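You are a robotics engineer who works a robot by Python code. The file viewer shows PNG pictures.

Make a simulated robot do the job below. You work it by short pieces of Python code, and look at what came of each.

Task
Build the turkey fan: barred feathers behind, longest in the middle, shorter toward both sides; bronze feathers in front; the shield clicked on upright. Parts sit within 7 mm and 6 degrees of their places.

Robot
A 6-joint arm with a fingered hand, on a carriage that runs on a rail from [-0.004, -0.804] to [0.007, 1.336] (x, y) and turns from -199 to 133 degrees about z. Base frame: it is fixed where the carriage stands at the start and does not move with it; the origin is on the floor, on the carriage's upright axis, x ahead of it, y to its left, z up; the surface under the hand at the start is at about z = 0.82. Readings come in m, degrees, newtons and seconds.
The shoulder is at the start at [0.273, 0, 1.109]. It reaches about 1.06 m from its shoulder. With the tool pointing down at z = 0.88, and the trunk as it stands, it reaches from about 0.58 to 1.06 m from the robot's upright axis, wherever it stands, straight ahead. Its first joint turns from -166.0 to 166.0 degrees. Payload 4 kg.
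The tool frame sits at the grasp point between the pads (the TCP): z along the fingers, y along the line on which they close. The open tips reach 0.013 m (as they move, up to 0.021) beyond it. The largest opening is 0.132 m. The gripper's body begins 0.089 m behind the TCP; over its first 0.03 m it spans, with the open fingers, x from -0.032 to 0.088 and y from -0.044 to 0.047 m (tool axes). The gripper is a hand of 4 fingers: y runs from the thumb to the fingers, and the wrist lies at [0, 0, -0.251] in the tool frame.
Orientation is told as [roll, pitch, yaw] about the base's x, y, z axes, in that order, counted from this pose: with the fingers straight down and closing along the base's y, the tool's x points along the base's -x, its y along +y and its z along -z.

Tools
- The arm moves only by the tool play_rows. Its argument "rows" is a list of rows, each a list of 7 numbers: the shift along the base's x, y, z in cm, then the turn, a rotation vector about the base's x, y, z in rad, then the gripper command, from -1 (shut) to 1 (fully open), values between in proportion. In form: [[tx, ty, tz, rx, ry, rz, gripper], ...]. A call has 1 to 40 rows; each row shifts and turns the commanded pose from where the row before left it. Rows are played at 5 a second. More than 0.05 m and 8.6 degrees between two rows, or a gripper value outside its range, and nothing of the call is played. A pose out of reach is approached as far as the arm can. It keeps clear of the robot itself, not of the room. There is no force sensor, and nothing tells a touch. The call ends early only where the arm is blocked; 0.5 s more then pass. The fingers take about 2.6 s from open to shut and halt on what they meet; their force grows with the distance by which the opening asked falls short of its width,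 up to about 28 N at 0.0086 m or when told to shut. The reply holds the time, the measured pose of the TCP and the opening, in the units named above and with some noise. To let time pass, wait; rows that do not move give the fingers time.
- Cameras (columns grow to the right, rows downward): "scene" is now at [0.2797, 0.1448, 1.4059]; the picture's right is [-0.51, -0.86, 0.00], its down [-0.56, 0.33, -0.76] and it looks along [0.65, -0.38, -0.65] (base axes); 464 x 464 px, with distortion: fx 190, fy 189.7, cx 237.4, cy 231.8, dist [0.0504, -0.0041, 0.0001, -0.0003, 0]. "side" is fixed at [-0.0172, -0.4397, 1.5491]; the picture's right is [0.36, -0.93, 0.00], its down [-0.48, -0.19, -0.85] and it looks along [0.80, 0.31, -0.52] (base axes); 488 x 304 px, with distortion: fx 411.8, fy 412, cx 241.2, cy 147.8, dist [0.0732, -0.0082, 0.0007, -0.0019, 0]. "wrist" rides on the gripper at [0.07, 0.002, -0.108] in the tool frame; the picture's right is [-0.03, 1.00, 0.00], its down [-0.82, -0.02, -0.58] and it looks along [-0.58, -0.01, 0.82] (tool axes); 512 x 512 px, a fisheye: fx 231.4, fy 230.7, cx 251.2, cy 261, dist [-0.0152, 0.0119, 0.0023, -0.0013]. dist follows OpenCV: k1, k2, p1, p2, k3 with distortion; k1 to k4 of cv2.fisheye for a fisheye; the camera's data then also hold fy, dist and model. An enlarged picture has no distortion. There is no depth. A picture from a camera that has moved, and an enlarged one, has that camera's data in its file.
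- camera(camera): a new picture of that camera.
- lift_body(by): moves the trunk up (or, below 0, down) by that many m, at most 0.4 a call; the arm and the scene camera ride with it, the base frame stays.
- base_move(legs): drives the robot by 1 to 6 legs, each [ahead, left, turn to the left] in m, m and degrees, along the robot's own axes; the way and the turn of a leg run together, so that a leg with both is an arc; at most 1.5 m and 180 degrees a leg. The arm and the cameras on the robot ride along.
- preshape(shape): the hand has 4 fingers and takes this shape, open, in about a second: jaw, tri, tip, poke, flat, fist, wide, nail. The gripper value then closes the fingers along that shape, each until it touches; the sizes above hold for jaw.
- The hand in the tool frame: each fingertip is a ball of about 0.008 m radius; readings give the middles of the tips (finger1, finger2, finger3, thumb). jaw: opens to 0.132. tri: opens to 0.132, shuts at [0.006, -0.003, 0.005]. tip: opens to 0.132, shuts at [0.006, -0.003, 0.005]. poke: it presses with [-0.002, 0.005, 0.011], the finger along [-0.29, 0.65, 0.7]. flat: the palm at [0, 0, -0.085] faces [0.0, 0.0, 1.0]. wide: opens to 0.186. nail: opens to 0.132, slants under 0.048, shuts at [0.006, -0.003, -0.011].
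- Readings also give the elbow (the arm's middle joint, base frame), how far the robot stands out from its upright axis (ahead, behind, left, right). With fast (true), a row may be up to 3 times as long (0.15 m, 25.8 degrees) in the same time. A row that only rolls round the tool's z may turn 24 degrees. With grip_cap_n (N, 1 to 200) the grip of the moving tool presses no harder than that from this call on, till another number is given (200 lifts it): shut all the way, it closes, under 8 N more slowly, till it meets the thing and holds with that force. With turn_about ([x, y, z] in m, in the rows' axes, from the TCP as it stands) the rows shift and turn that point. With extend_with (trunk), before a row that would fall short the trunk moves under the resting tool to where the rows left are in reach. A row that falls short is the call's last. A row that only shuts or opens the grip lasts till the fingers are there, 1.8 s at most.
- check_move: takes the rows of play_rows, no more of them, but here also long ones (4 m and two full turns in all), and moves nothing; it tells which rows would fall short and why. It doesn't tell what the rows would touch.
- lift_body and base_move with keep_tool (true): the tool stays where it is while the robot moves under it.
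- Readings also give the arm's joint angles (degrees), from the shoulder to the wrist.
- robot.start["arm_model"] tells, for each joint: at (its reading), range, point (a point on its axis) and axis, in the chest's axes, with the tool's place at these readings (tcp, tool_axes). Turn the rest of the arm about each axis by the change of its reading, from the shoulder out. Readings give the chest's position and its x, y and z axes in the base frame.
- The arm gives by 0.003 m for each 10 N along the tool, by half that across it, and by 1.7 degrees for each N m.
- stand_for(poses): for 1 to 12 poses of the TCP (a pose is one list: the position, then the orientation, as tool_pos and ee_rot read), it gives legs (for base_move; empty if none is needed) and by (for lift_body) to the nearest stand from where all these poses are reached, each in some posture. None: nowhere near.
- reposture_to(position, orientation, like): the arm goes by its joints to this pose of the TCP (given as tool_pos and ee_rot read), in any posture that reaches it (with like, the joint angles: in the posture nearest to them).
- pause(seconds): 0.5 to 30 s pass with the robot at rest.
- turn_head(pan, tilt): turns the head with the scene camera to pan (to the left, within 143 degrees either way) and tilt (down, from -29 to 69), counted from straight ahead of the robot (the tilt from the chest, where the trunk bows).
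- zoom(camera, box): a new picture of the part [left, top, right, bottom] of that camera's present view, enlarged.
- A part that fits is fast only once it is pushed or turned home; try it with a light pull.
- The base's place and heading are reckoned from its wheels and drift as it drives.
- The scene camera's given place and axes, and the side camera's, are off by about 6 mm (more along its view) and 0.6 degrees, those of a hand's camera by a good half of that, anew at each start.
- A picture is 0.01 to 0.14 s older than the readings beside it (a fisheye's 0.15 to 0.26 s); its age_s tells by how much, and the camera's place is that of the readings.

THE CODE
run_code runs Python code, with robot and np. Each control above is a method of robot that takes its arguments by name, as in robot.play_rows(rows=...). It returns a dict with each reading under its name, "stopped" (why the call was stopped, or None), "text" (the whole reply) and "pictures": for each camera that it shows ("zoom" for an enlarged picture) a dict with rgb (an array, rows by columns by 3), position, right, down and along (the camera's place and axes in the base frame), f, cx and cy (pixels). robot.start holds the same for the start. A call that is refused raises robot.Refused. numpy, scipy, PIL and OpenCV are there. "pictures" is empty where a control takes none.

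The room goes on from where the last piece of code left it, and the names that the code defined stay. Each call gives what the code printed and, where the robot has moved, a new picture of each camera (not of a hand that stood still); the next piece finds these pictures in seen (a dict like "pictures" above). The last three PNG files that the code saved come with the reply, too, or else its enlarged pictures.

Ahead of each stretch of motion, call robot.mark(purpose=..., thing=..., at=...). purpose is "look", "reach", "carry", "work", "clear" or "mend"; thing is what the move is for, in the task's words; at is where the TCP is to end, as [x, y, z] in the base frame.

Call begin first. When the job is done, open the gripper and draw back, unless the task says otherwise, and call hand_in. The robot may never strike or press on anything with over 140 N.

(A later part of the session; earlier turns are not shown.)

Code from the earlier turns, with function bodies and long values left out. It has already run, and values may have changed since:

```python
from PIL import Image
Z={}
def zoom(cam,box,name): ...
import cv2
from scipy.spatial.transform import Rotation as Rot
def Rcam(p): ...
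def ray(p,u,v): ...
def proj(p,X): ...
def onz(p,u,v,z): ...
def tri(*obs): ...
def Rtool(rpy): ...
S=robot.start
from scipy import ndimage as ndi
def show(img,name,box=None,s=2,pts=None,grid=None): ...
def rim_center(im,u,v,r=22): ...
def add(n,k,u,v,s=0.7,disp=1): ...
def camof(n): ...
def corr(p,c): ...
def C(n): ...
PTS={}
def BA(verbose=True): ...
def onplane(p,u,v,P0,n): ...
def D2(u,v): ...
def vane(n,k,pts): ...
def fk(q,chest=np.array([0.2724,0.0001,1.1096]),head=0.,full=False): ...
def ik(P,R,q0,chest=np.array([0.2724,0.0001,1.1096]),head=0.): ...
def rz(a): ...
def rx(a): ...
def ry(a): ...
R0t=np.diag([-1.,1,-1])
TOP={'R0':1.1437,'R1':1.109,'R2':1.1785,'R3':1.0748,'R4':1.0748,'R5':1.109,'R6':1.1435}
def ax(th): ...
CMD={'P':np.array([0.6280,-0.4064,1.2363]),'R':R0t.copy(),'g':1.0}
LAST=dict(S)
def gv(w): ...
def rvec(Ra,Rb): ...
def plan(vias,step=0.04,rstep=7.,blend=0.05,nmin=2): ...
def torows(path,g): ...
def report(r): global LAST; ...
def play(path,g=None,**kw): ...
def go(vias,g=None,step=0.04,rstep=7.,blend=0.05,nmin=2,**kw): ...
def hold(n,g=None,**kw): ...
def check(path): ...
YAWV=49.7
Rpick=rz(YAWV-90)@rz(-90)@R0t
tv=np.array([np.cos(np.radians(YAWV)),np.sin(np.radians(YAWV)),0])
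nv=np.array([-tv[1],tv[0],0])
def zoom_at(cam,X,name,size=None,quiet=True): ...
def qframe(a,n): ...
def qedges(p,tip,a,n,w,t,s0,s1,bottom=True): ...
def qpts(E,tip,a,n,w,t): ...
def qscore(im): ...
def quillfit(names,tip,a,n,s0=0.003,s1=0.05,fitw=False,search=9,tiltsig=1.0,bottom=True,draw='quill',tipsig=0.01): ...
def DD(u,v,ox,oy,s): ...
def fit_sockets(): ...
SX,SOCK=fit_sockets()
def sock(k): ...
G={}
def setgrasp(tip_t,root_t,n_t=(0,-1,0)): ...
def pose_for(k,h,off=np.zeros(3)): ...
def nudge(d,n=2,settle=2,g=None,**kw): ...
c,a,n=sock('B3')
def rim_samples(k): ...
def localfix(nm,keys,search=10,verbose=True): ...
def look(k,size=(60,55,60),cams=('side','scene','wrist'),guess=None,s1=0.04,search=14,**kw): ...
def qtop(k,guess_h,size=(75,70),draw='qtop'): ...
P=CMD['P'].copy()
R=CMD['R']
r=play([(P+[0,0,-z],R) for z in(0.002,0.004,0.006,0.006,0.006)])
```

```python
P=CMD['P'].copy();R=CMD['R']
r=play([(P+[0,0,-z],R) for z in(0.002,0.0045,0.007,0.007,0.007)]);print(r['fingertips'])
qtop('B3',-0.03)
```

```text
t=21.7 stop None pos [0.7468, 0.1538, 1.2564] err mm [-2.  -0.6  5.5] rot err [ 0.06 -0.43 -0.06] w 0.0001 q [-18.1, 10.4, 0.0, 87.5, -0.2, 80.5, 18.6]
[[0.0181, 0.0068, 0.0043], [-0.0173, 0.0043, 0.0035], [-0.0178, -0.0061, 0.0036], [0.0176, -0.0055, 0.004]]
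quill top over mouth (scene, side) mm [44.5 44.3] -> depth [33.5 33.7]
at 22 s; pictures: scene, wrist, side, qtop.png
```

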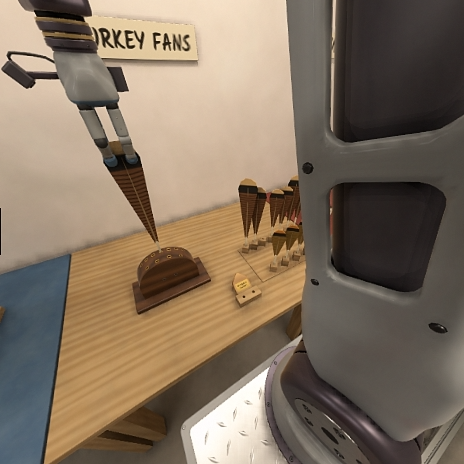

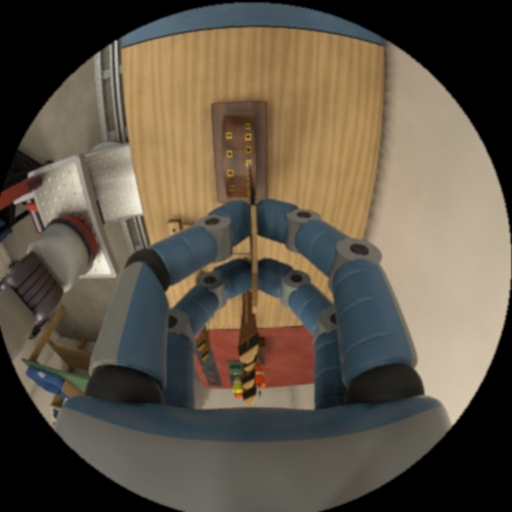

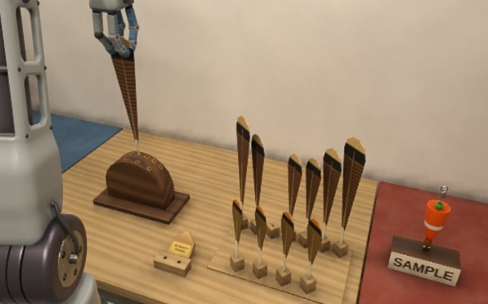

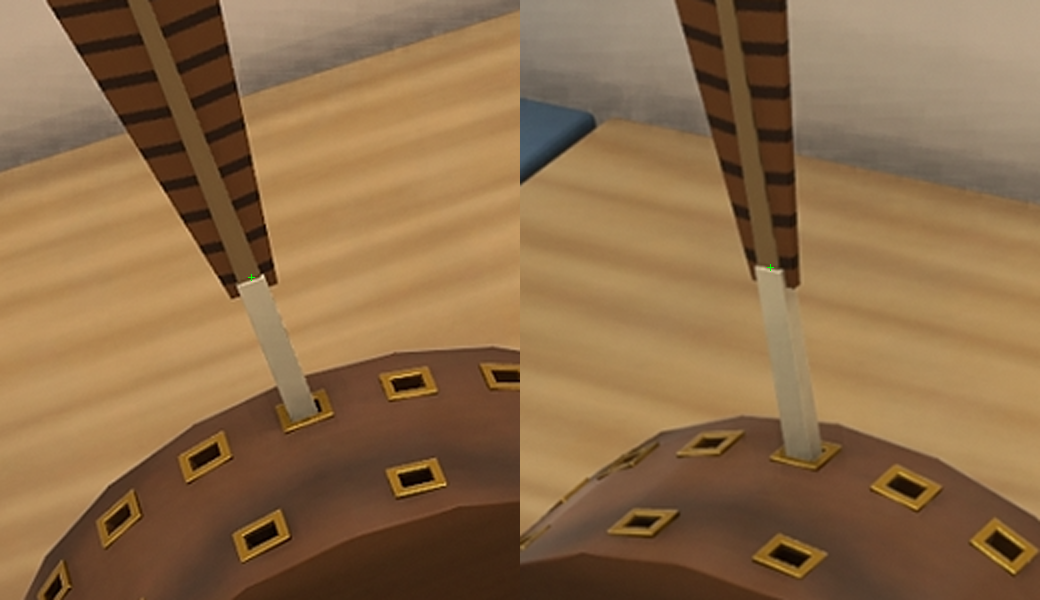

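```python
P=CMD['P'].copy();R=CMD['R']
r=play([(P+[0,0,z],R) for z in(0.003,0.006,0.006,0.006)],grip_cap_n=2);print(r['fingertips'])
P=CMD['P'].copy()
r=play([(P+[0,0,z],R) for z in(0.002,0.004,0.005,0.005,0.005)]);print(r['fingertips'])
qtop('B3',-0.03)
zoom('scene',[90,125,155,190],'sc_u')
```

```text
t=23.0 stop None pos [0.7488, 0.1538, 1.2576] err mm [-0.  -0.6  0.7] rot err [ 0.16 -0.23 -0.06] w 0.0013 q [-17.9, 10.4, 0.0, 87.3, -0.1, 80.9, 18.4]
[[0.0179, 0.0069, 0.0052], [-0.018, 0.0067, 0.005], [-0.0181, -0.0082, 0.005], [0.0175, -0.0068, 0.0048]]
t=24.1 stop None pos [0.7503, 0.1537, 1.2621] err mm [ 1.5 -0.7  0.2] rot err [ 0.16 -0.23 -0.06] w 0.0001 q [-17.9, 10.6, 0.0, 86.5, -0.1, 81.6, 18.3]
[[0.0175, 0.0076, 0.005], [-0.0176, 0.0082, 0.005], [-0.0181, -0.0082, 0.005], [0.0175, -0.0068, 0.0048]]
quill top over mouth (scene, side) mm [47.7 47.3] -> depth [30.3 30.7]
sc_u (464, 464, 3) {'position': array([0.2797, 0.1448, 1.4059]), 'right': array([-0.5071, -0.8619,  0.    ]), 'down': array([-0.5611,  0.3301, -0.7591]), 'along': array([ 0.6543, -0.3849, -0.651 ]), 'f': 1381.6, 'cx': 1044.9, 'cy': 759.9, 'age_s': 0.039}
at 24 s; pictures: scene, wrist, side, qtop.png, sc_u.png
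```

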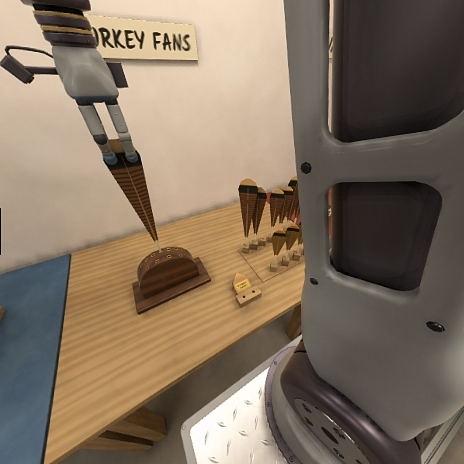

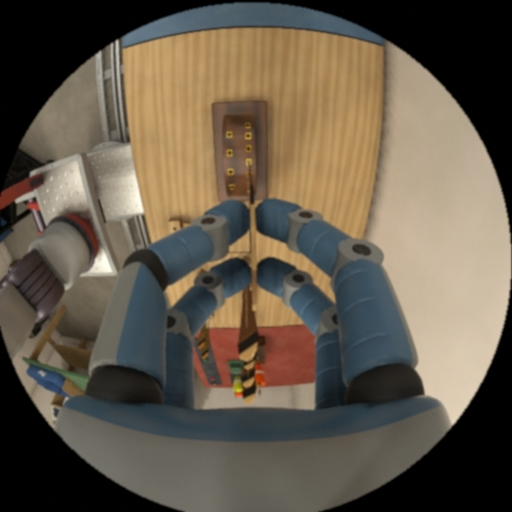

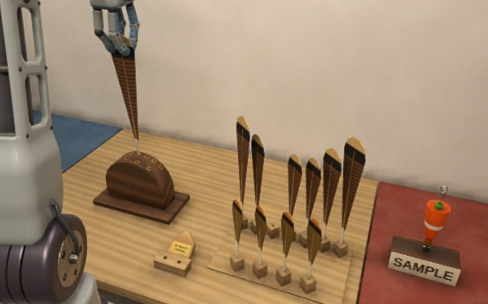

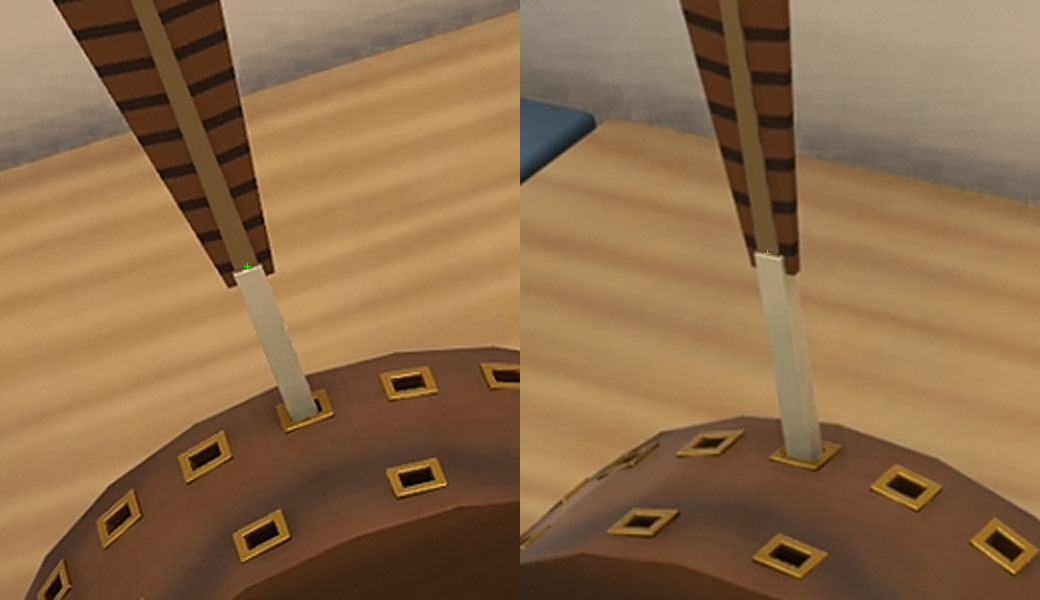

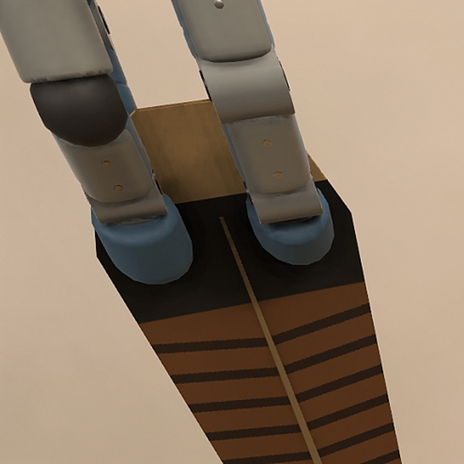

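```python
P=CMD['P'].copy();R=CMD['R']
r=play([(P+[0,0,-z],R) for z in(0,0.003,0.006,0.008,0.009,0.009,0.009)],grip_cap_n=28);print(r['fingertips'])
qtop('B3',-0.03)
def rachis_pose(k,L,name='sc_u'):
    c,a,n=sock(k);X=c+a*L;zoom_at('scene',X,'sc_u');zoom_at('side',X,'sd_u')
robot.mark(purpose='clear',thing='longest barred feather',at=(P+[0,0,0.06]).tolist())
P=CMD['P'].copy()
r=play([(P+[0,0,0.004],R)]*2+[(P+[0,0,z],R) for z in(0.004,0.008,0.02,0.04,0.058,0.066,0.066,0.066)],[-1]+[gv(0.024)]*9);print(r['fingertips'])
qtop('B3',-0.03)
c,a,n=sock('B3');X=c+a*(0.3175-0.034)
zoom_at('scene',X,'sc_u');zoom_at('side',X,'sd_u')
show('sc_u','sc_u',s=1,pts=proj(C('sc_u'),[c+n*0.0015+a*s for s in(0.24,0.26,0.283)]));show('sd_u','sd_u',s=1,pts=proj(C('sd_u'),[c+n*0.0015+a*s for s in(0.24,0.26,0.283)]));
```

```text
t=25.6 stop None pos [0.7493, 0.154, 1.2558] err mm [ 0.5 -0.4  2.9] rot err [ 0.16 -0.43 -0.26] w 0.0001 q [-18.0, 10.4, 0.0, 87.4, -0.1, 80.6, 18.4]
[[0.018, 0.0064, 0.0039], [-0.0183, 0.0059, 0.0034], [-0.0186, -0.0064, 0.0046], [0.0177, -0.0049, 0.004]]
quill top over mouth (scene, side) mm [44.2 44.1] -> depth [33.8 33.9]
t=28.7 stop None pos [0.7475, 0.1543, 1.3194] err mm [-1.3 -0.1  0.5] rot err [ 0.16 -0.13 -0.26] w 0.0254 q [-18.1, 10.8, 0.0, 77.3, -0.1, 90.5, 18.5]
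[[0.0179, 0.0201, 0.0055], [-0.0182, 0.0205, 0.0049], [-0.0185, -0.0196, 0.0055], [0.018, -0.0197, 0.0052]]
quill top over mouth (scene, side) mm [46.1 45.7] -> depth [31.9 32.3]
at 29 s; pictures: scene, wrist, side, qtop.png, sc_u.png, sd_u.png
```

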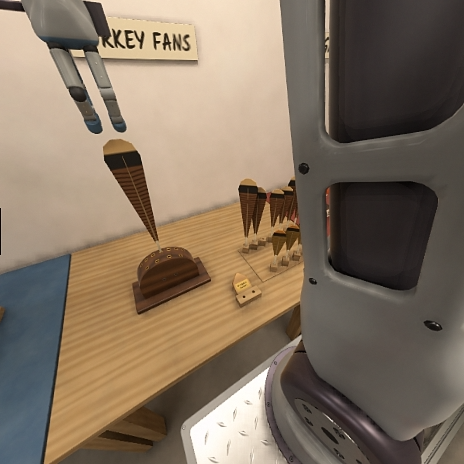

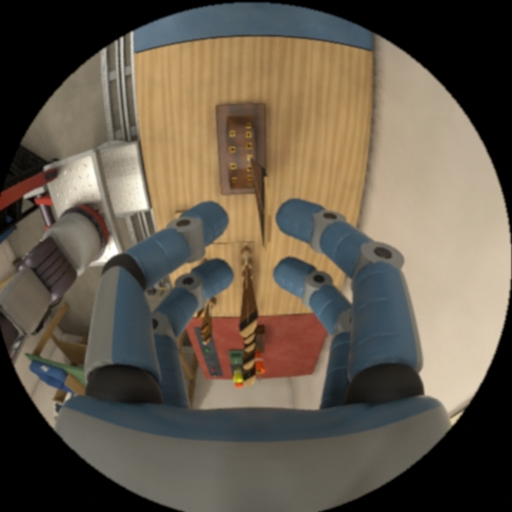

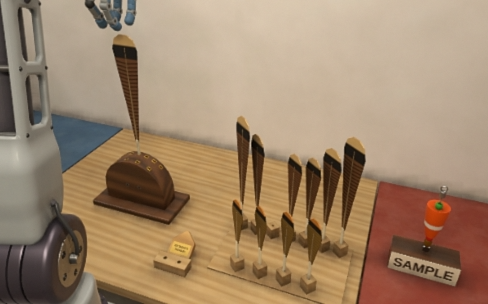

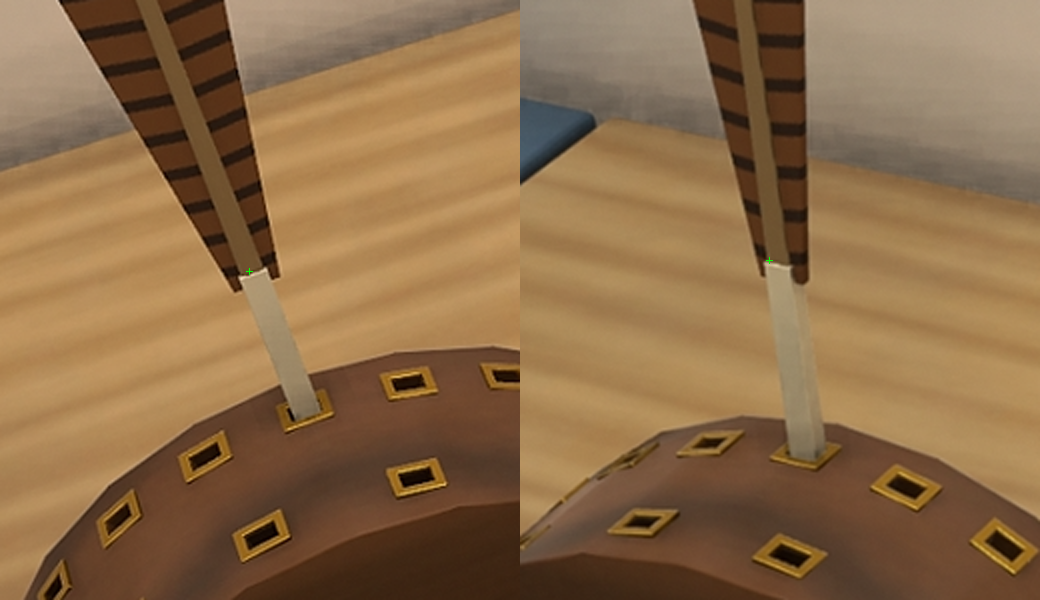

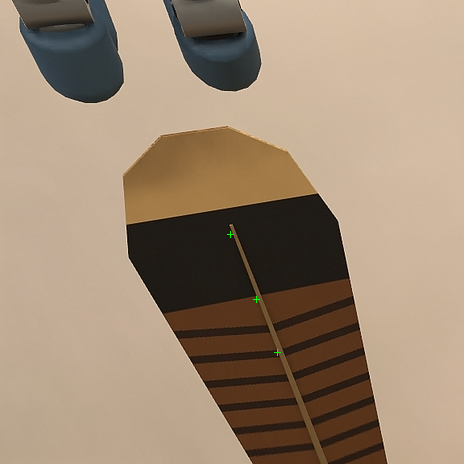

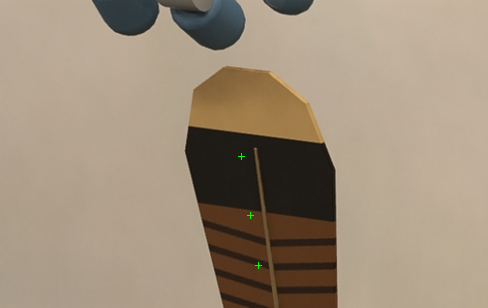

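```python
X,e=tri((C('sc_u'),231,225),(C('sd_u'),255.5,148));print(X,e,(X-n*0.0015-c)*1000)
def rachis_end(nm,Xg,a,r=14):
    """image point of the upper end of the shaft, near the guess"""
    p=C(nm);im=Z[nm]['rgb'].astype(np.float32);g=cv2.GaussianBlur(im[...,0],(0,0),0.7)
    q=proj(p,[Xg,Xg-a*0.01]);d=q[1]-q[0];L=np.linalg.norm(d);d/=L;nr=np.array([d[1],-d[0]]);mm=L/10
    f=lambda P:ndi.map_coordinates(g,P.T[::-1],order=1,mode='nearest');best=(-1e9,)
    s1=np.linspace(0.2,4,10)[:,None]*mm;s2=np.linspace(0.2,3,8)[:,None]*mm
    for du in np.arange(-r,r+.1,.5):
        for dv in np.arange(-r,r+.1,.5):
            o=q[0]+[du,dv];A=o+s1*d;B=o-s2*d
            v=(f(A)-.5*f(A+nr*4)-.5*f(A-nr*4)).mean()-np.abs(f(B)-.5*f(B+nr*4)-.5*f(B-nr*4)).mean()
            if v>best[0]: best=(v,o)
    return best[1],best[0]
def find_rachis(Xg,a,r=16,draw=None):
    ob=[];ims=[]
    for cam,nm in(('scene','sc_u'),('side','sd_u')):
        zoom_at(cam,Xg,nm);o,v=rachis_end(nm,Xg,a,r);ob.append((C(nm),*o));ims.append(show(nm,None,box=[o[0]-80,o[1]-80,o[0]+80,o[1]+80],s=2,pts=[o]))
    X,e=tri(*ob);print('rachis end',X,'miss mm',e)
    if draw and ims[0].shape==ims[1].shape: Image.fromarray(np.hstack(ims)).save(draw+'.png')
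    return X
UP=np.array([0,0,1.])
X=find_rachis(PTS['R0'],UP,draw='r0')
```

```text
[0.7579 0.1491 1.2572] [0.3154 0.3154] [  8.0692  -1.2667 283.6833]
rachis end [ 0.7358 -0.1506  1.1134] miss mm [0.0578 0.0578]
at 29 s; pictures: r0.png
```

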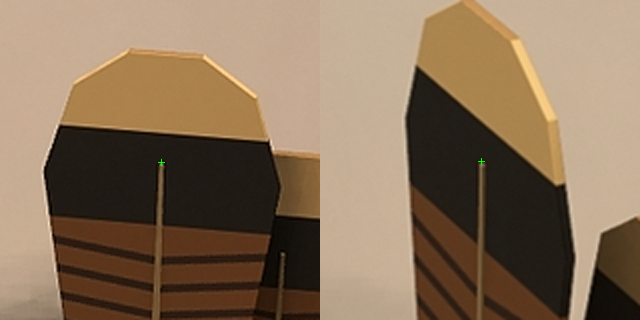

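```python
RE={k:PTS[k].copy() for k in TOP};RE['R0']=(X+PTS['R0'])/2
ZB=0.8302
def grasp_pose(f,below=0.022,beta=0,lat=0,nrm=0):
    top=RE[f]-nv*0.0015+UP*0.030
    R=Rot.from_rotvec(np.cross(UP,tv)*np.radians(beta)).as_matrix()@Rpick
    ball=top-UP*below+tv*lat+nv*nrm
    return ball-R@np.array([0,0,0.004]),R,top
def set_nominal(P,R,top,swing=0.8):
    root=R.T@(np.array([top[0],top[1],P[2]])-P);root[1]=0.0004
    tipw=np.array([top[0],top[1],ZB+0.001]);t=R.T@(tipw-P);t[1]=0.0004-np.radians(swing)*t[2]
    setgrasp(t,root);G['root']=root
Pg,Rg,top=grasp_pose('R0',below=0.021,lat=0.001)
robot.mark(purpose='reach',thing='second-longest barred feather',at=Pg.tolist())
path=plan([(np.array([0.745,0.04,1.322]),rz(-10)@Rot.from_euler('z',0).as_matrix()@rz(-90)@R0t),(Pg+UP*0.075,Rg),(Pg+UP*0.025,Rg)],blend=[0.05,0.04],step=0.04)
path+=[(Pg+UP*z,Rg) for z in(0.014,0.005,0)]
r=play(path,[gv(0.024)]*(len(path)-4)+[gv(0.018)]*4)
r=hold(1,-1);r=hold(1,-1);print(r['fingertips'])
set_nominal(Pg,Rg,top)
zoom_at('scene',Pg,'sc_u');zoom_at('side',Pg,'sd_u');show('sc_u','sc_u',s=1);show('sd_u','sd_u',s=1);
```

```text
t=32.2 stop None pos [0.7393, -0.1512, 1.1245] err mm [ 1.3 -0.3 -1.6] rot err [ 0.   0.  -0.2] w 0.0175 q [18.1, 13.4, 0.0, 103.8, 0.0, 62.8, 22.3]
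t=33.5 stop None pos [0.739, -0.151, 1.1245] err mm [ 1.  -0.1 -1.6] rot err [-0.08  0.06 -0.2 ] w 0.0001 q [18.1, 13.4, 0.0, 103.8, 0.0, 62.8, 22.3]
t=33.9 stop None pos [0.7376, -0.1523, 1.1242] err mm [-0.4 -1.4 -1.9] rot err [ 0.06  0.08 -0.1 ] w 0.0001 q [18.1, 13.4, 0.0, 103.9, 0.0, 62.8, 22.2]
[[0.0181, 0.0062, 0.0037], [-0.0182, 0.0058, 0.0046], [-0.0184, -0.0054, 0.0057], [0.0179, -0.0049, 0.005]]
at 34 s; pictures: scene, wrist, side, sc_u.png, sd_u.png
```

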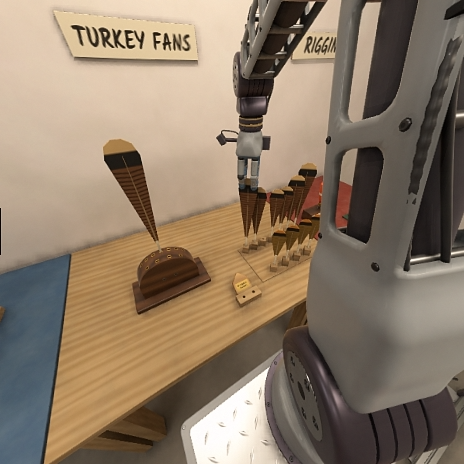

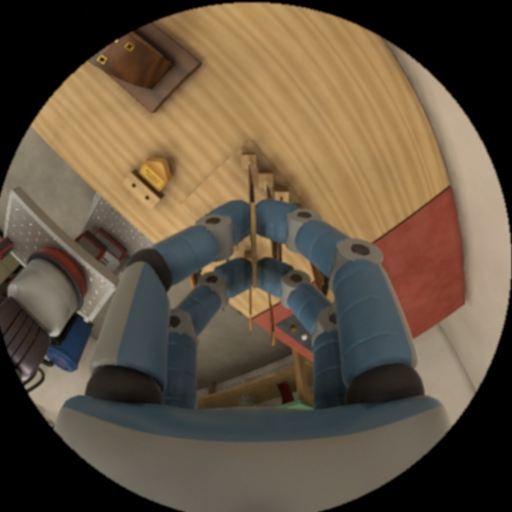

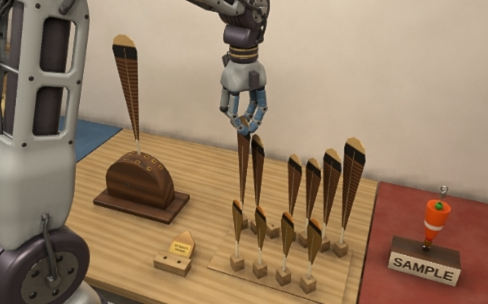

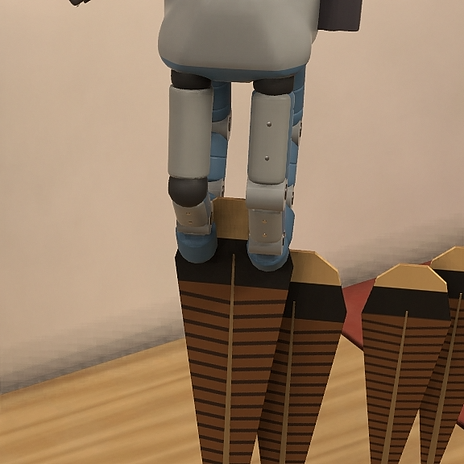

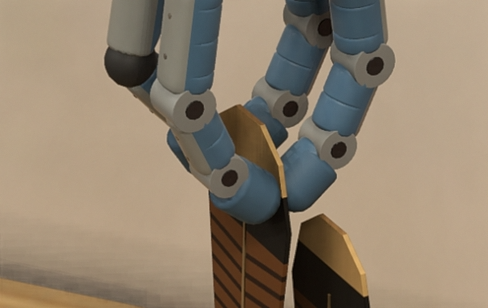

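```python
Pm,Rm=np.array(LAST['tool_pos']),Rtool(LAST['ee_rot'])
for uv in [(195,110),(230,178),(375,65),(338,151)]:
    print(Rm.T@(onplane(C('sd_u'),*uv,Pm+Rm@[-0.027,0,0],Rm[:,0])-Pm))
P1_,R1_=np.array([0.7345,-0.2372,1.2092]),Rtool([-.2,-.1,-130.1])
for uv in [(395,257),(429,383),(749,180),(698,320)]:
    print('w25',R1_.T@(onplane(C('sd_hand1'),*D2(*uv),P1_+R1_@[-0.027,0,0],R1_[:,0])-P1_))
P0_=np.array(S['tool_pos'])
for uv in [(151,180),(130,221),(352,256),(341,200),(207,124),(303,139)]:
    print('w132',R0t.T@(onplane(C('sd_hand'),*uv,P0_+R0t@[0.027 if uv[1]>150 and uv!=(341,200) else 0.018,0,0],R0t[:,0])-P0_))
for uv in [(105,10),(140,68),(200,25),(745,103),(660,105),(330,160),(650,160)]:
    print('body',R1_.T@(onplane(C('sc_hand1'),*D2(*uv),P1_+R1_@[0,-0.01 if uv[1]<150 else -0.04,0],R1_[:,1])-P1_))
```

```text
[-0.027  -0.0353 -0.041 ]
[-0.027  -0.0216 -0.0106]
[-0.027   0.0379 -0.0413]
[-0.027   0.0231 -0.0101]
w25 [-0.027  -0.0451 -0.0428]
w25 [-0.027  -0.035  -0.0111]
w25 [-0.027   0.0493 -0.0426]
w25 [-0.027   0.0381 -0.0109]
w132 [ 0.027   0.0585 -0.0484]
w132 [ 0.027   0.0694 -0.0172]
w132 [ 0.027  -0.0709 -0.0166]
w132 [ 0.018  -0.0579 -0.049 ]
w132 [ 0.018   0.0289 -0.0873]
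w132 [ 0.018  -0.0292 -0.0851]
body [ 0.0823 -0.01   -0.12  ]
body [ 0.0745 -0.01   -0.1096]
body [ 0.0619 -0.01   -0.1175]
body [-0.053  -0.01   -0.1053]
body [-0.0358 -0.01   -0.1046]
body [ 0.0307 -0.04   -0.0983]
body [-0.0336 -0.04   -0.0995]
at 34 s; pictures: none, as the robot has not moved
```

```python
from scipy.spatial import cKDTree
LEN={'R2':.3476,'R0':.3128,'R6':.3122,'R1':.278,'R5':.2773,'R3':.2428,'R4':.2425,'Q0':.1878,'Q1':.1878,'Q2':.1878,'Q3':.1878}
WID={'R2':.0665,'R0':.062,'R6':.062,'R1':.0575,'R5':.0575,'R3':.053,'R4':.053,'Q0':.046,'Q1':.046,'Q2':.046,'Q3':.046}
def halfw(f,s):
    L,W=LEN[f],WID[f];return np.interp(s,[0,.0755,.076,L-.034,L-.011,L],[.003,.003,.005,W/2,W*.395,W*.16])
def fcloud(f,tip,a,n,ds=0.003,s0=0):
    a,n,b=qframe(np.array(a,float),np.array(n,float));P=[]
    for s in np.linspace(s0,LEN[f],int((LEN[f]-s0)/ds)+1):
        h=halfw(f,s);P+=[tip+a*s+b*y for y in np.linspace(-h,h,int(2*h/ds)+2)]
    return np.array(P)
for q in ('Q0','Q1','Q2','Q3'): RE[q]=PTS[q].copy()
HY={'R%d'%i:np.array([0.7354,-0.1513-0.0412*i,ZB]) for i in range(7)};HY.update({'Q%d'%i:np.array([0.6050,-0.1890-0.0545*i,ZB]) for i in range(4)})
WHERE={f:('rack',) for f in LEN};WHERE['R2']=('B3',)
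def boxcloud(lo,hi,d=0.005):
    g=np.stack(np.meshgrid(*[np.linspace(l,h,max(2,int((h-l)/d)+1)) for l,h in zip(lo,hi)],indexing='ij'),-1).reshape(-1,3)
    return g[(np.isclose(g,lo)|np.isclose(g,hi)).any(1)]
def world(skip=()):
    W={}
    for f,w in WHERE.items():
        if f in skip: continue
        if w[0]=='rack': W[f]=fcloud(f,HY[f],RE[f]-nv*.0015-HY[f],nv)
        else: c,a,n=sock(w[0]);W[f]=fcloud(f,c-a*.034,a,n)
    for f in HY: 
        if 'hold'+f not in skip: W['hold'+f]=boxcloud([-.0105,-.0105,0],[.0105,.0105,.027],.004)@rz(YAWV).T+HY[f]-[0,0,.002]
    pts=[]
    for x in np.linspace(0.7072,0.765,15):
        for th in np.linspace(-90,90,70): pts.append([x,.1504+.0895*np.sin(np.radians(th)),.8838+.0895*np.cos(np.radians(th))])
    for y in np.linspace(-.089,.089,45):
        for z in np.arange(.842,.8838+np.sqrt(.0895**2-y*y),.004): pts.append([.7072,.1504+y,z])
    if 'base' not in skip: W['base']=np.array(pts)
    W['plinth']=boxcloud([.676,.029,.824],[.796,.272,.8425]);W['block']=boxcloud([.539,-.0875,.8235],[.571,-.0077,.847],.003)
    if 'shield' not in skip and 'SHIELD' in globals(): W['shield']=SHIELD
    return W
def hand(w):
    f=lambda v:np.interp(w,[0,.025,.066,.132],v)
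    J=np.array([[.029,-.086],[f([.0366,.047,.056,.058]),f([-.041,-.043,-.047,-.049])],[f([.0224,.0365,.054,.070]),f([-.010,-.011,-.014,-.017])],[w/2+.0098,.004]])
    P=[];
    for sx in(-.018,.018):
        for sy in(-1,1):
            for a,b in zip(J[:-1],J[1:]):
                for t in np.linspace(0,1,7): q=a+(b-a)*t;P.append([sx,sy*q[0],q[1],.0098])
    for B in [boxcloud([-.035,-.047,-.16],[.035,.047,-.087],.008),boxcloud([.035,-.014,-.135],[.088,.014,-.1],.008),boxcloud([-.055,-.012,-.145],[-.035,.012,-.103],.008)]:
        P+=[[*p,0.] for p in B]
    for z in np.arange(-.16,-.30,-.015):
        for t in np.linspace(0,2*np.pi,20,endpoint=False): P.append([.05*np.cos(t),.05*np.sin(t),z,0])
    return np.array(P)
def clearance(path,w,carry=None,skip=(),first=0,last=None,extra=None,thr=0.03):
    W=world(skip=tuple(skip)+((carry,) if carry else ()));T={k:cKDTree(v) for k,v in W.items()};H=hand(w)
    F=fcloud(carry,G['tip'],G['F'][:,0],G['F'][:,1],0.004) if carry in LEN else extra
    full=[(CMD['P'],CMD['R'])]+list(path) if first==0 else list(path)[first-1:];full=full[:last];out={}
    for i,(A,B) in enumerate(zip(full[:-1],full[1:])):
        for t in(.33,.66,1):
            P=A[0]+(B[0]-A[0])*t;R=Rot.from_rotvec(rvec(A[1],B[1])*t).as_matrix()@A[1];X=H[:,:3]@R.T+P
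            d=(X[:,2]-H[:,3]).min()-0.824
            if d<out.get(('hand','table'),(thr,))[0]: out[('hand','table')]=(d,i+first)
            for k,tr in T.items():
                d=(tr.query(X,distance_upper_bound=.05)[0]-H[:,3]).min()
                if d<out.get(('hand',k),(thr,))[0]: out[('hand',k)]=(d,i+first)
                if F is not None:
                    d=tr.query(F@R.T+P,distance_upper_bound=.05)[0].min()
                    if d<out.get(('part',k),(thr,))[0]: out[('part',k)]=(d,i+first)
    print('rows',len(path),'clearances mm',{a+'-'+b:(round(v[0]*1000,1),v[1]) for (a,b),v in out.items()});return out
def lift_rows(P,R,zs=(0.003,0.01,0.02,0.032)): return [(P+UP*z,R) for z in zs]
def plan_from(P,R,vias,**kw):
    old=dict(CMD);CMD['P'],CMD['R']=P,R
    try: return plan(vias,**kw)
    finally: CMD.update(old)
k='B2';P=CMD['P'].copy();R=CMD['R'];P1,R1=pose_for(k,0.010);c,a,n=sock(k)
Pm_,Rm_=pose_for(k,0.035,off=np.array([0.085,-0.02,0]))
path=plan([(P+UP*0.07,R),(np.array([0.825,-0.04,1.29]),rz(22)@R),(Pm_,Rm_),(P1+a*0.012,R1),(P1,R1)],blend=[0.03,0.07,0.05,0.012],step=0.035)
path+=[path[-1]]*2
clearance(path,0.0,'R0',skip=('holdR0',));print([np.round(p[0],3) for p in path[:5]])
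```

```text
rows 21 clearances mm {'hand-R1': (np.float64(11.2), 0), 'part-R1': (np.float64(19.2), 0), 'part-holdR1': (np.float64(26.0), 0), 'part-base': (np.float64(10.4), 18), 'part-R2': (np.float64(19.9), 18)}
[array([ 0.738, -0.151,  1.138]), array([ 0.738, -0.151,  1.161]), array([ 0.742, -0.145,  1.194]), array([ 0.758, -0.126,  1.218]), array([ 0.776, -0.103,  1.237])]
at 34 s; pictures: none, as the robot has not moved
```

```python
def soft_start(path,P,R): return [(P+(path[0][0]-P)*0.35,R)]+path
robot.mark(purpose='carry',thing='second-longest barred feather',at=P1.tolist())
r=play(soft_start(path,P,R));print(r['fingertips'])
tip,aa=look('B2',tiltsig=0.7,search=22)
```

```text
t=38.4 stop None pos [0.7496, 0.2521, 1.2644] err mm [-1.8 -1.3 -0.4] rot err [ 0.2  -0.19 -0.2 ] w 0.0001 q [-33.8, 21.4, 0.0, 71.9, -12.8, 94.2, 34.0]
[[0.0181, 0.0062, 0.0037], [-0.0182, 0.0058, 0.0046], [-0.0184, -0.0054, 0.0057], [0.0182, -0.0053, 0.0034]]
sd_t rims 4 shift [-0.05  0.46] score 43 | sc_t rims 7 shift [-0.   -0.01] score 49 | wr_t rims 7 shift [  0.74 -16.33] score 19 | 
quill tip [0.7552 0.177  0.9819] axis [-0.0169  0.2437  0.9697] w,t 0.0059 0.0041 n [31, 31, 31] rms px 0.52
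tip rel socket mm: height 11.88  front -3.66  side 0.37  tilt deg front 1.03 side -0.90  b= [ 0.    0.97 -0.26]
tip in tool(cmd) [-0.0006 -0.      0.2931]
at 38 s; pictures: scene, wrist, side, quill.png
```

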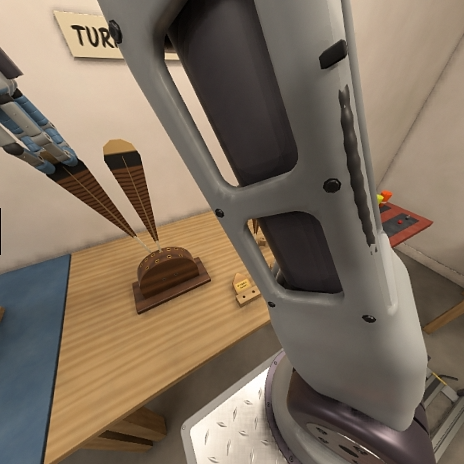

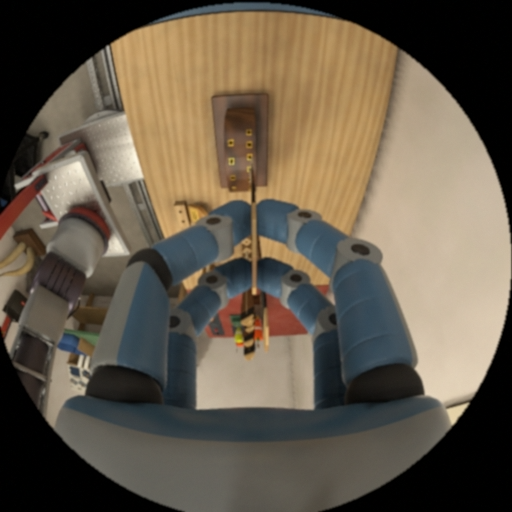

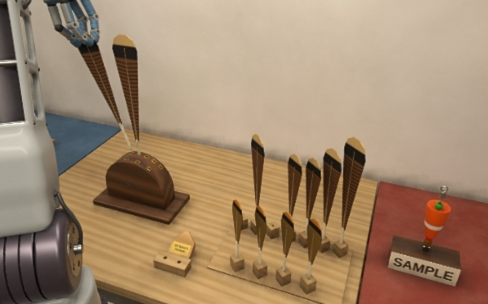

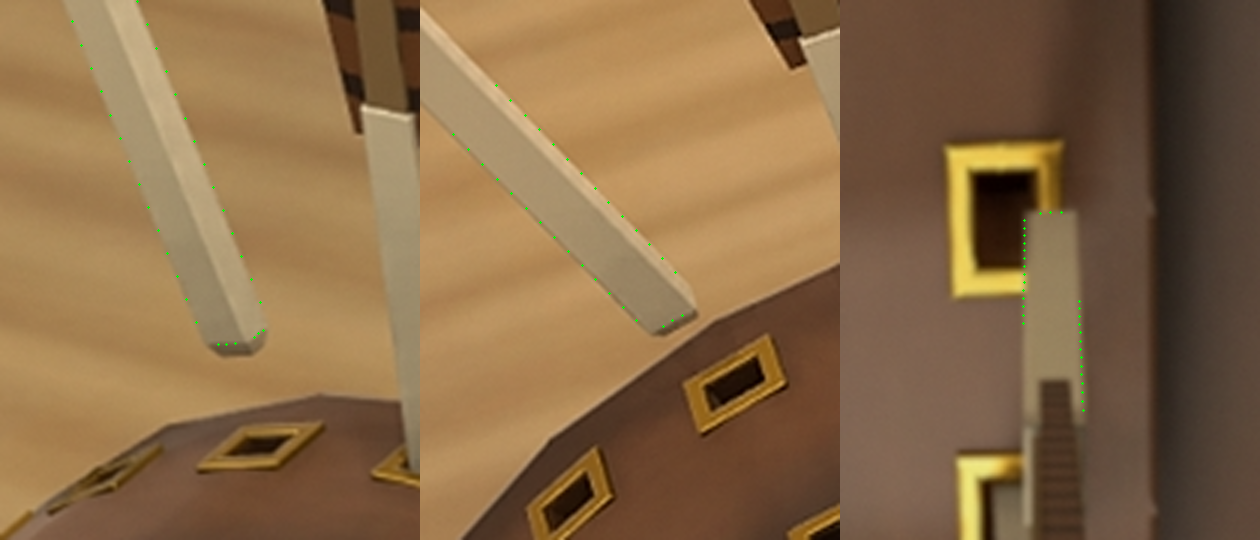

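```python
def localfix(nm,keys,search=10,verbose=True):
    p=C(nm);im=Z[nm]['rgb'].astype(np.float32);g=cv2.GaussianBlur(im[...,1]-im[...,2],(0,0),0.7);H,W=g.shape
    Ms=[]
    for k in keys:
        c,a,n=sock(k);d=p['position']-c;d/=np.linalg.norm(d);u,v=proj(p,c)[0]
        if d@a>0.3 and 25<u<W-25 and 25<v<H-25: Ms.append([proj(p,x) for x in rim_samples(k)])
    if not Ms: print(nm,'no rims');return None
    m,o,i=[np.concatenate([M[j] for M in Ms]) for j in range(3)]
    f=lambda q:ndi.map_coordinates(g,q.T[::-1],order=1,mode='nearest')
    sc=lambda s:(f(m+s)-0.5*f(o+s)-0.5*f(i+s)).mean()
    st=2 if search>10 else 1
    best=max(((sc(np.array([du,dv])),du,dv) for du in np.arange(-search,search+.1,st) for dv in np.arange(-search,search+.1,st)))
    sh=np.array(best[1:])
    for it in range(2):
        gs=np.arange(-3,3.01,.5);V=np.array([[sc(sh+[du,dv]) for du in gs] for dv in gs]);w=np.clip(V-0.8*V.max(),0,None)
        sh=sh+np.array([(w.sum(0)*gs).sum(),(w.sum(1)*gs).sum()])/w.sum()
    if verbose: print(nm,'rims',len(Ms),'shift',sh.round(2),'score %.0f'%V.max(),end=' | ')
    if V.max()<25: return None
    Z[nm]=dict(Z[nm]);Z[nm]['cx']+=sh[0];Z[nm]['cy']+=sh[1]
    return sh
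SHIFT={}
def look(k,size=(60,55,60),cams=('side','scene','wrist'),guess=None,s1=0.04,search=14,**kw):
    c,a,n=sock(k);names=[]
    near=sorted(SOCK,key=lambda q:np.linalg.norm(SOCK[q]-c))[0:8]
    Pm,Rm=CMD['P'],CMD['R']
    if guess is None: guess=Pm+Rm@G['tip']
    if (guess-c)@a<0.006: near=near[1:]
    for cam,sz in zip(('side','scene','wrist'),size):
        if cam not in cams: continue
        nm={'side':'sd_t','scene':'sc_t','wrist':'wr_t'}[cam];zoom_at(cam,c+a*0.008+n*0.006,nm,size=sz);sh=localfix(nm,near,search=32 if cam=='wrist' else 5)
        if sh is not None or cam!='wrist': names.append(nm)
    print()
    tip,aa=quillfit(names,guess,Rm@G['F'][:,0],Rm@G['F'][:,1],s1=s1,search=search,**kw)
    a,n,b=qframe(a,n);d=(tip-c)*1000
    print('tip rel socket mm: height %.2f  front %.2f  side %.2f'%(d@a,d@n,d@b),' tilt deg front %.2f side %.2f'%(np.degrees(aa@n),np.degrees(aa@b)),' b=',b.round(2))
    print('tip in tool(cmd)',Rm.T@(tip-Pm))
    return tip,aa
def correct(k,tip,h,reorient=0.7,n=3,settle=3,gain=1.0):
    P,R=CMD['P'].copy(),CMD['R'].copy();c,a,nn=sock(k)
    t=R.T@(tip-P);setgrasp(t,G['root'],G['F'][:,1]);P1,R1=pose_for(k,h)
    ang=np.degrees(np.linalg.norm(rvec(R,R1)));print('misalignment deg %.2f'%ang)
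    if ang<reorient: R1=R
    d=c+a*h-tip;d=a*(d@a)+gain*(d-a*(d@a));path=[]
    for i in range(n):
        s=(i+1)/n;Ri=Rot.from_rotvec(rvec(R,R1)*s).as_matrix()@R;lat=min(1,s*1.5)
        path.append((tip+a*(d@a)*s+(d-a*(d@a))*lat-Ri@t,Ri))
    return play(path+[path[-1]]*settle)
tip,aa=look('B2',tiltsig=0.7,guess=tip,search=22,draw=None)
correct('B2',tip,0.0035)
tip,aa=look('B2',tiltsig=0.4)
```

```text
sd_t rims 5 shift [-0.09  0.41] score 41 | sc_t rims 8 shift [-0.01 -0.03] score 49 | wr_t rims 8 shift [  0.72 -20.42] score 60 | 
quill tip [0.7549 0.1766 0.9821] axis [-0.0127  0.2538  0.9672] w,t 0.0058 0.0041 n [32, 31, 31] rms px 0.40
tip rel socket mm: height 12.03  front -3.38  side -0.02  tilt deg front 0.79 side -0.30  b= [ 0.    0.97 -0.26]
tip in tool(cmd) [-0.001  -0.0003  0.2929]
misalignment deg 0.66
t=39.7 stop None pos [0.7474, 0.2492, 1.2565] err mm [-0.6 -2.1 -0.1] rot err [ 0.2  -0.29 -0.27] w 0.0001 q [-33.7, 20.7, 0.0, 74.2, -12.7, 92.6, 34.3]
sd_t rims 4 shift [-0.04  0.46] score 45 | sc_t rims 7 shift [-0.02  0.03] score 49 | wr_t rims 7 shift [  0.77 -10.47] score 63 | 
quill tip [0.7517 0.1734 0.974 ] axis [-0.014   0.2462  0.9691] w,t 0.0059 0.004 n [30, 31, 31] rms px 0.66
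tip rel socket mm: height 3.37  front -0.22  side -1.05  tilt deg front 0.86 side -0.75  b= [ 0.    0.97 -0.26]
tip in tool(cmd) [-0.0021 -0.0001  0.2931]
at 40 s; pictures: scene, wrist, side, quill.png
```

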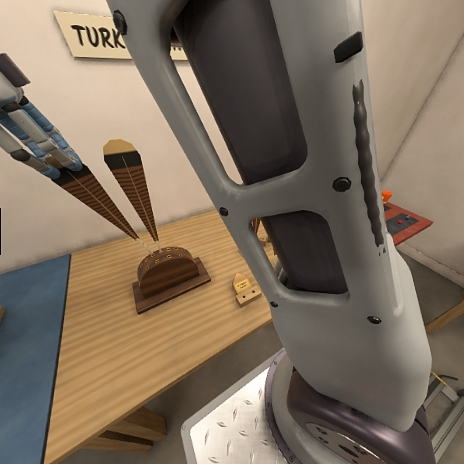

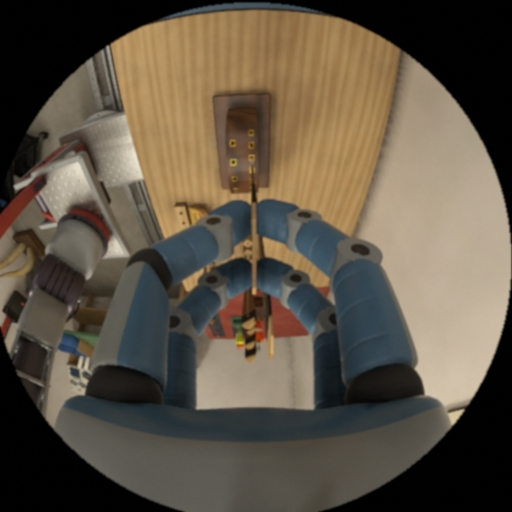

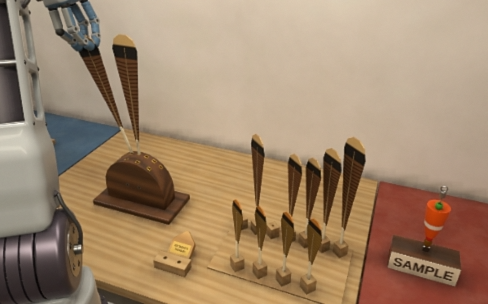

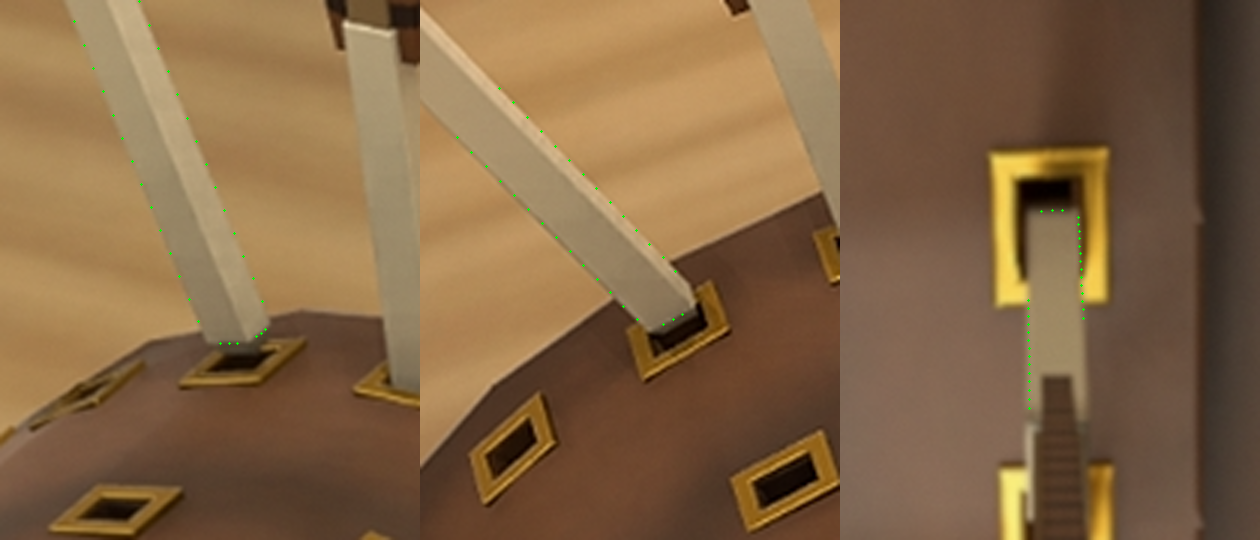

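```python
def enter(k,tip,depth=0.006,gain=0.9):
    P,R=CMD['P'].copy(),CMD['R'].copy();c,a,nn=sock(k);d=c-tip;h=-(d@a);lat=(d-a*(d@a))*gain
    hs=[h-0.0003,h-0.0008]+list(np.linspace(h-0.0008,-depth,6)[1:])+[-depth]*2
    G['h']=-depth
    r=play([(P+lat+a*(x-h),R) for x in hs]);print(r['fingertips'])
    return qtop(k,-depth)
def home(k,depth_now,over=0.003):
    P,R=CMD['P'].copy(),CMD['R'].copy();c,a,nn=sock(k);D=0.0338-depth_now+over
    s=np.array([.08,.24,.44,.64,.8,.91,.97,1,1,1])*D
    r=play([(P-a*x,R) for x in s]);print(r['fingertips'])
    return qtop(k,-0.034)
robot.mark(purpose='work',thing='second-longest barred feather',at=(CMD['P']-sock('B2')[1]*0.037).tolist())
hs=enter('B2',tip)
```

```text
t=41.6 stop None pos [0.7488, 0.2492, 1.2483] err mm [ 1.  -0.6  1. ] rot err [ 0.2  -0.29 -0.27] w 0.0001 q [-33.5, 20.7, 0.0, 75.6, -12.7, 91.2, 34.5]
[[0.0181, 0.0062, 0.0037], [-0.0182, 0.0058, 0.0046], [-0.0184, -0.0054, 0.0057], [0.0182, -0.0053, 0.0034]]
quill top over mouth (scene, side) mm [70.9 71.3] -> depth [7.1 6.7]
at 42 s; pictures: scene, wrist, side, qtop.png
```

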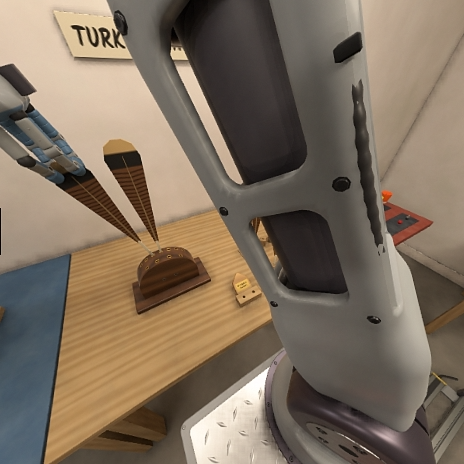

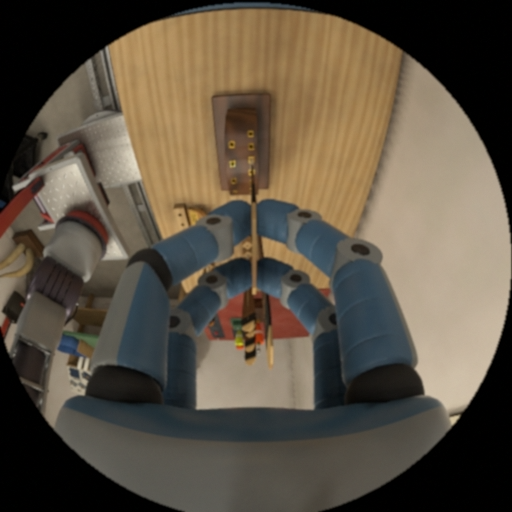

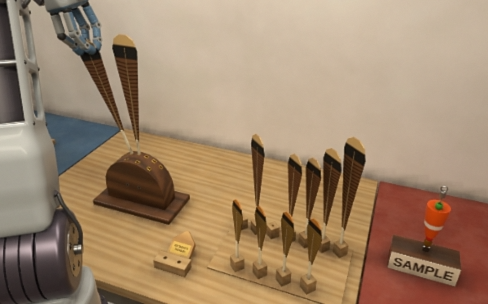

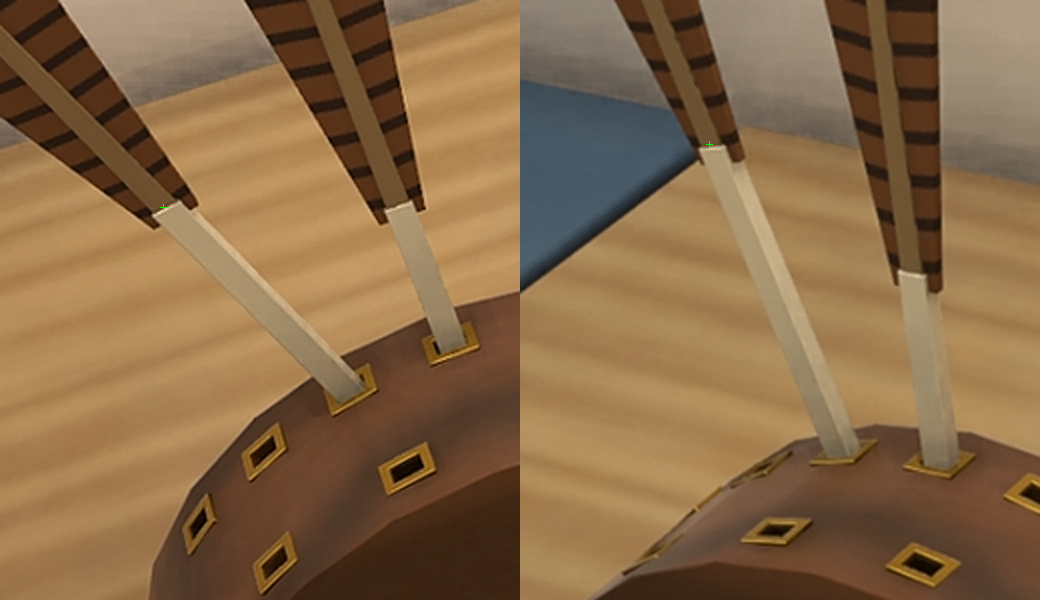

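```python
hs=home('B2',0.007,over=0.004)
c,a,n=sock('B2');Xg=c+a*(LEN['R0']-0.030-0.034)+n*.0015
X1=find_rachis(Xg,a,r=24);print((X1-Xg)*1000)
def release(k,back=0.05,w=0.022,over=0.003):
    P,R=CMD['P'].copy(),CMD['R'].copy();d=-R[:,2]
    return play([(P+d*over,R)]*2+[(P+d*(over+z),R) for z in(0.003,0.012,0.028,back-0.006,back)],[gv(w)]*7)
robot.mark(purpose='clear',thing='second-longest barred feather',at=(CMD['P']+a*0.05).tolist())
release('B2');WHERE['R0']=('B2',)
X2=find_rachis(Xg,a,r=30,draw='r0');print((X2-Xg)*1000,(X2-Xg)@a)
```

```text
t=43.7 stop None pos [0.7469, 0.2443, 1.22] err mm [-0.9  2.5  2.5] rot err [ 0.2  -0.39 -0.15] w 0.0001 q [-33.2, 20.2, 0.0, 80.4, -12.9, 86.7, 35.1]
[[0.0181, 0.0062, 0.0037], [-0.0178, 0.0042, 0.0044], [-0.0184, -0.0054, 0.0057], [0.0182, -0.0053, 0.0034]]
quill top over mouth (scene, side) mm [43.8 44.3] -> depth [34.2 33.7]
rachis end [0.7474 0.2383 1.2098] miss mm [0.7136 0.7136]
[-2.8915  0.3754 -1.0182]
t=45.5 stop None pos [0.7477, 0.2564, 1.2655] err mm [ 0.6  0.9 -3.2] rot err [-0.2  -0.1  -0.12] w 0.0221 q [-34.3, 21.4, 0.0, 71.7, -12.9, 94.8, 34.4]
rachis end [0.7456 0.244  1.2099] miss mm [0.3417 0.3417]
[-4.7008  6.01   -0.9791] 0.0006043890255826585
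at 46 s; pictures: scene, wrist, side, qtop.png, r0.png
```

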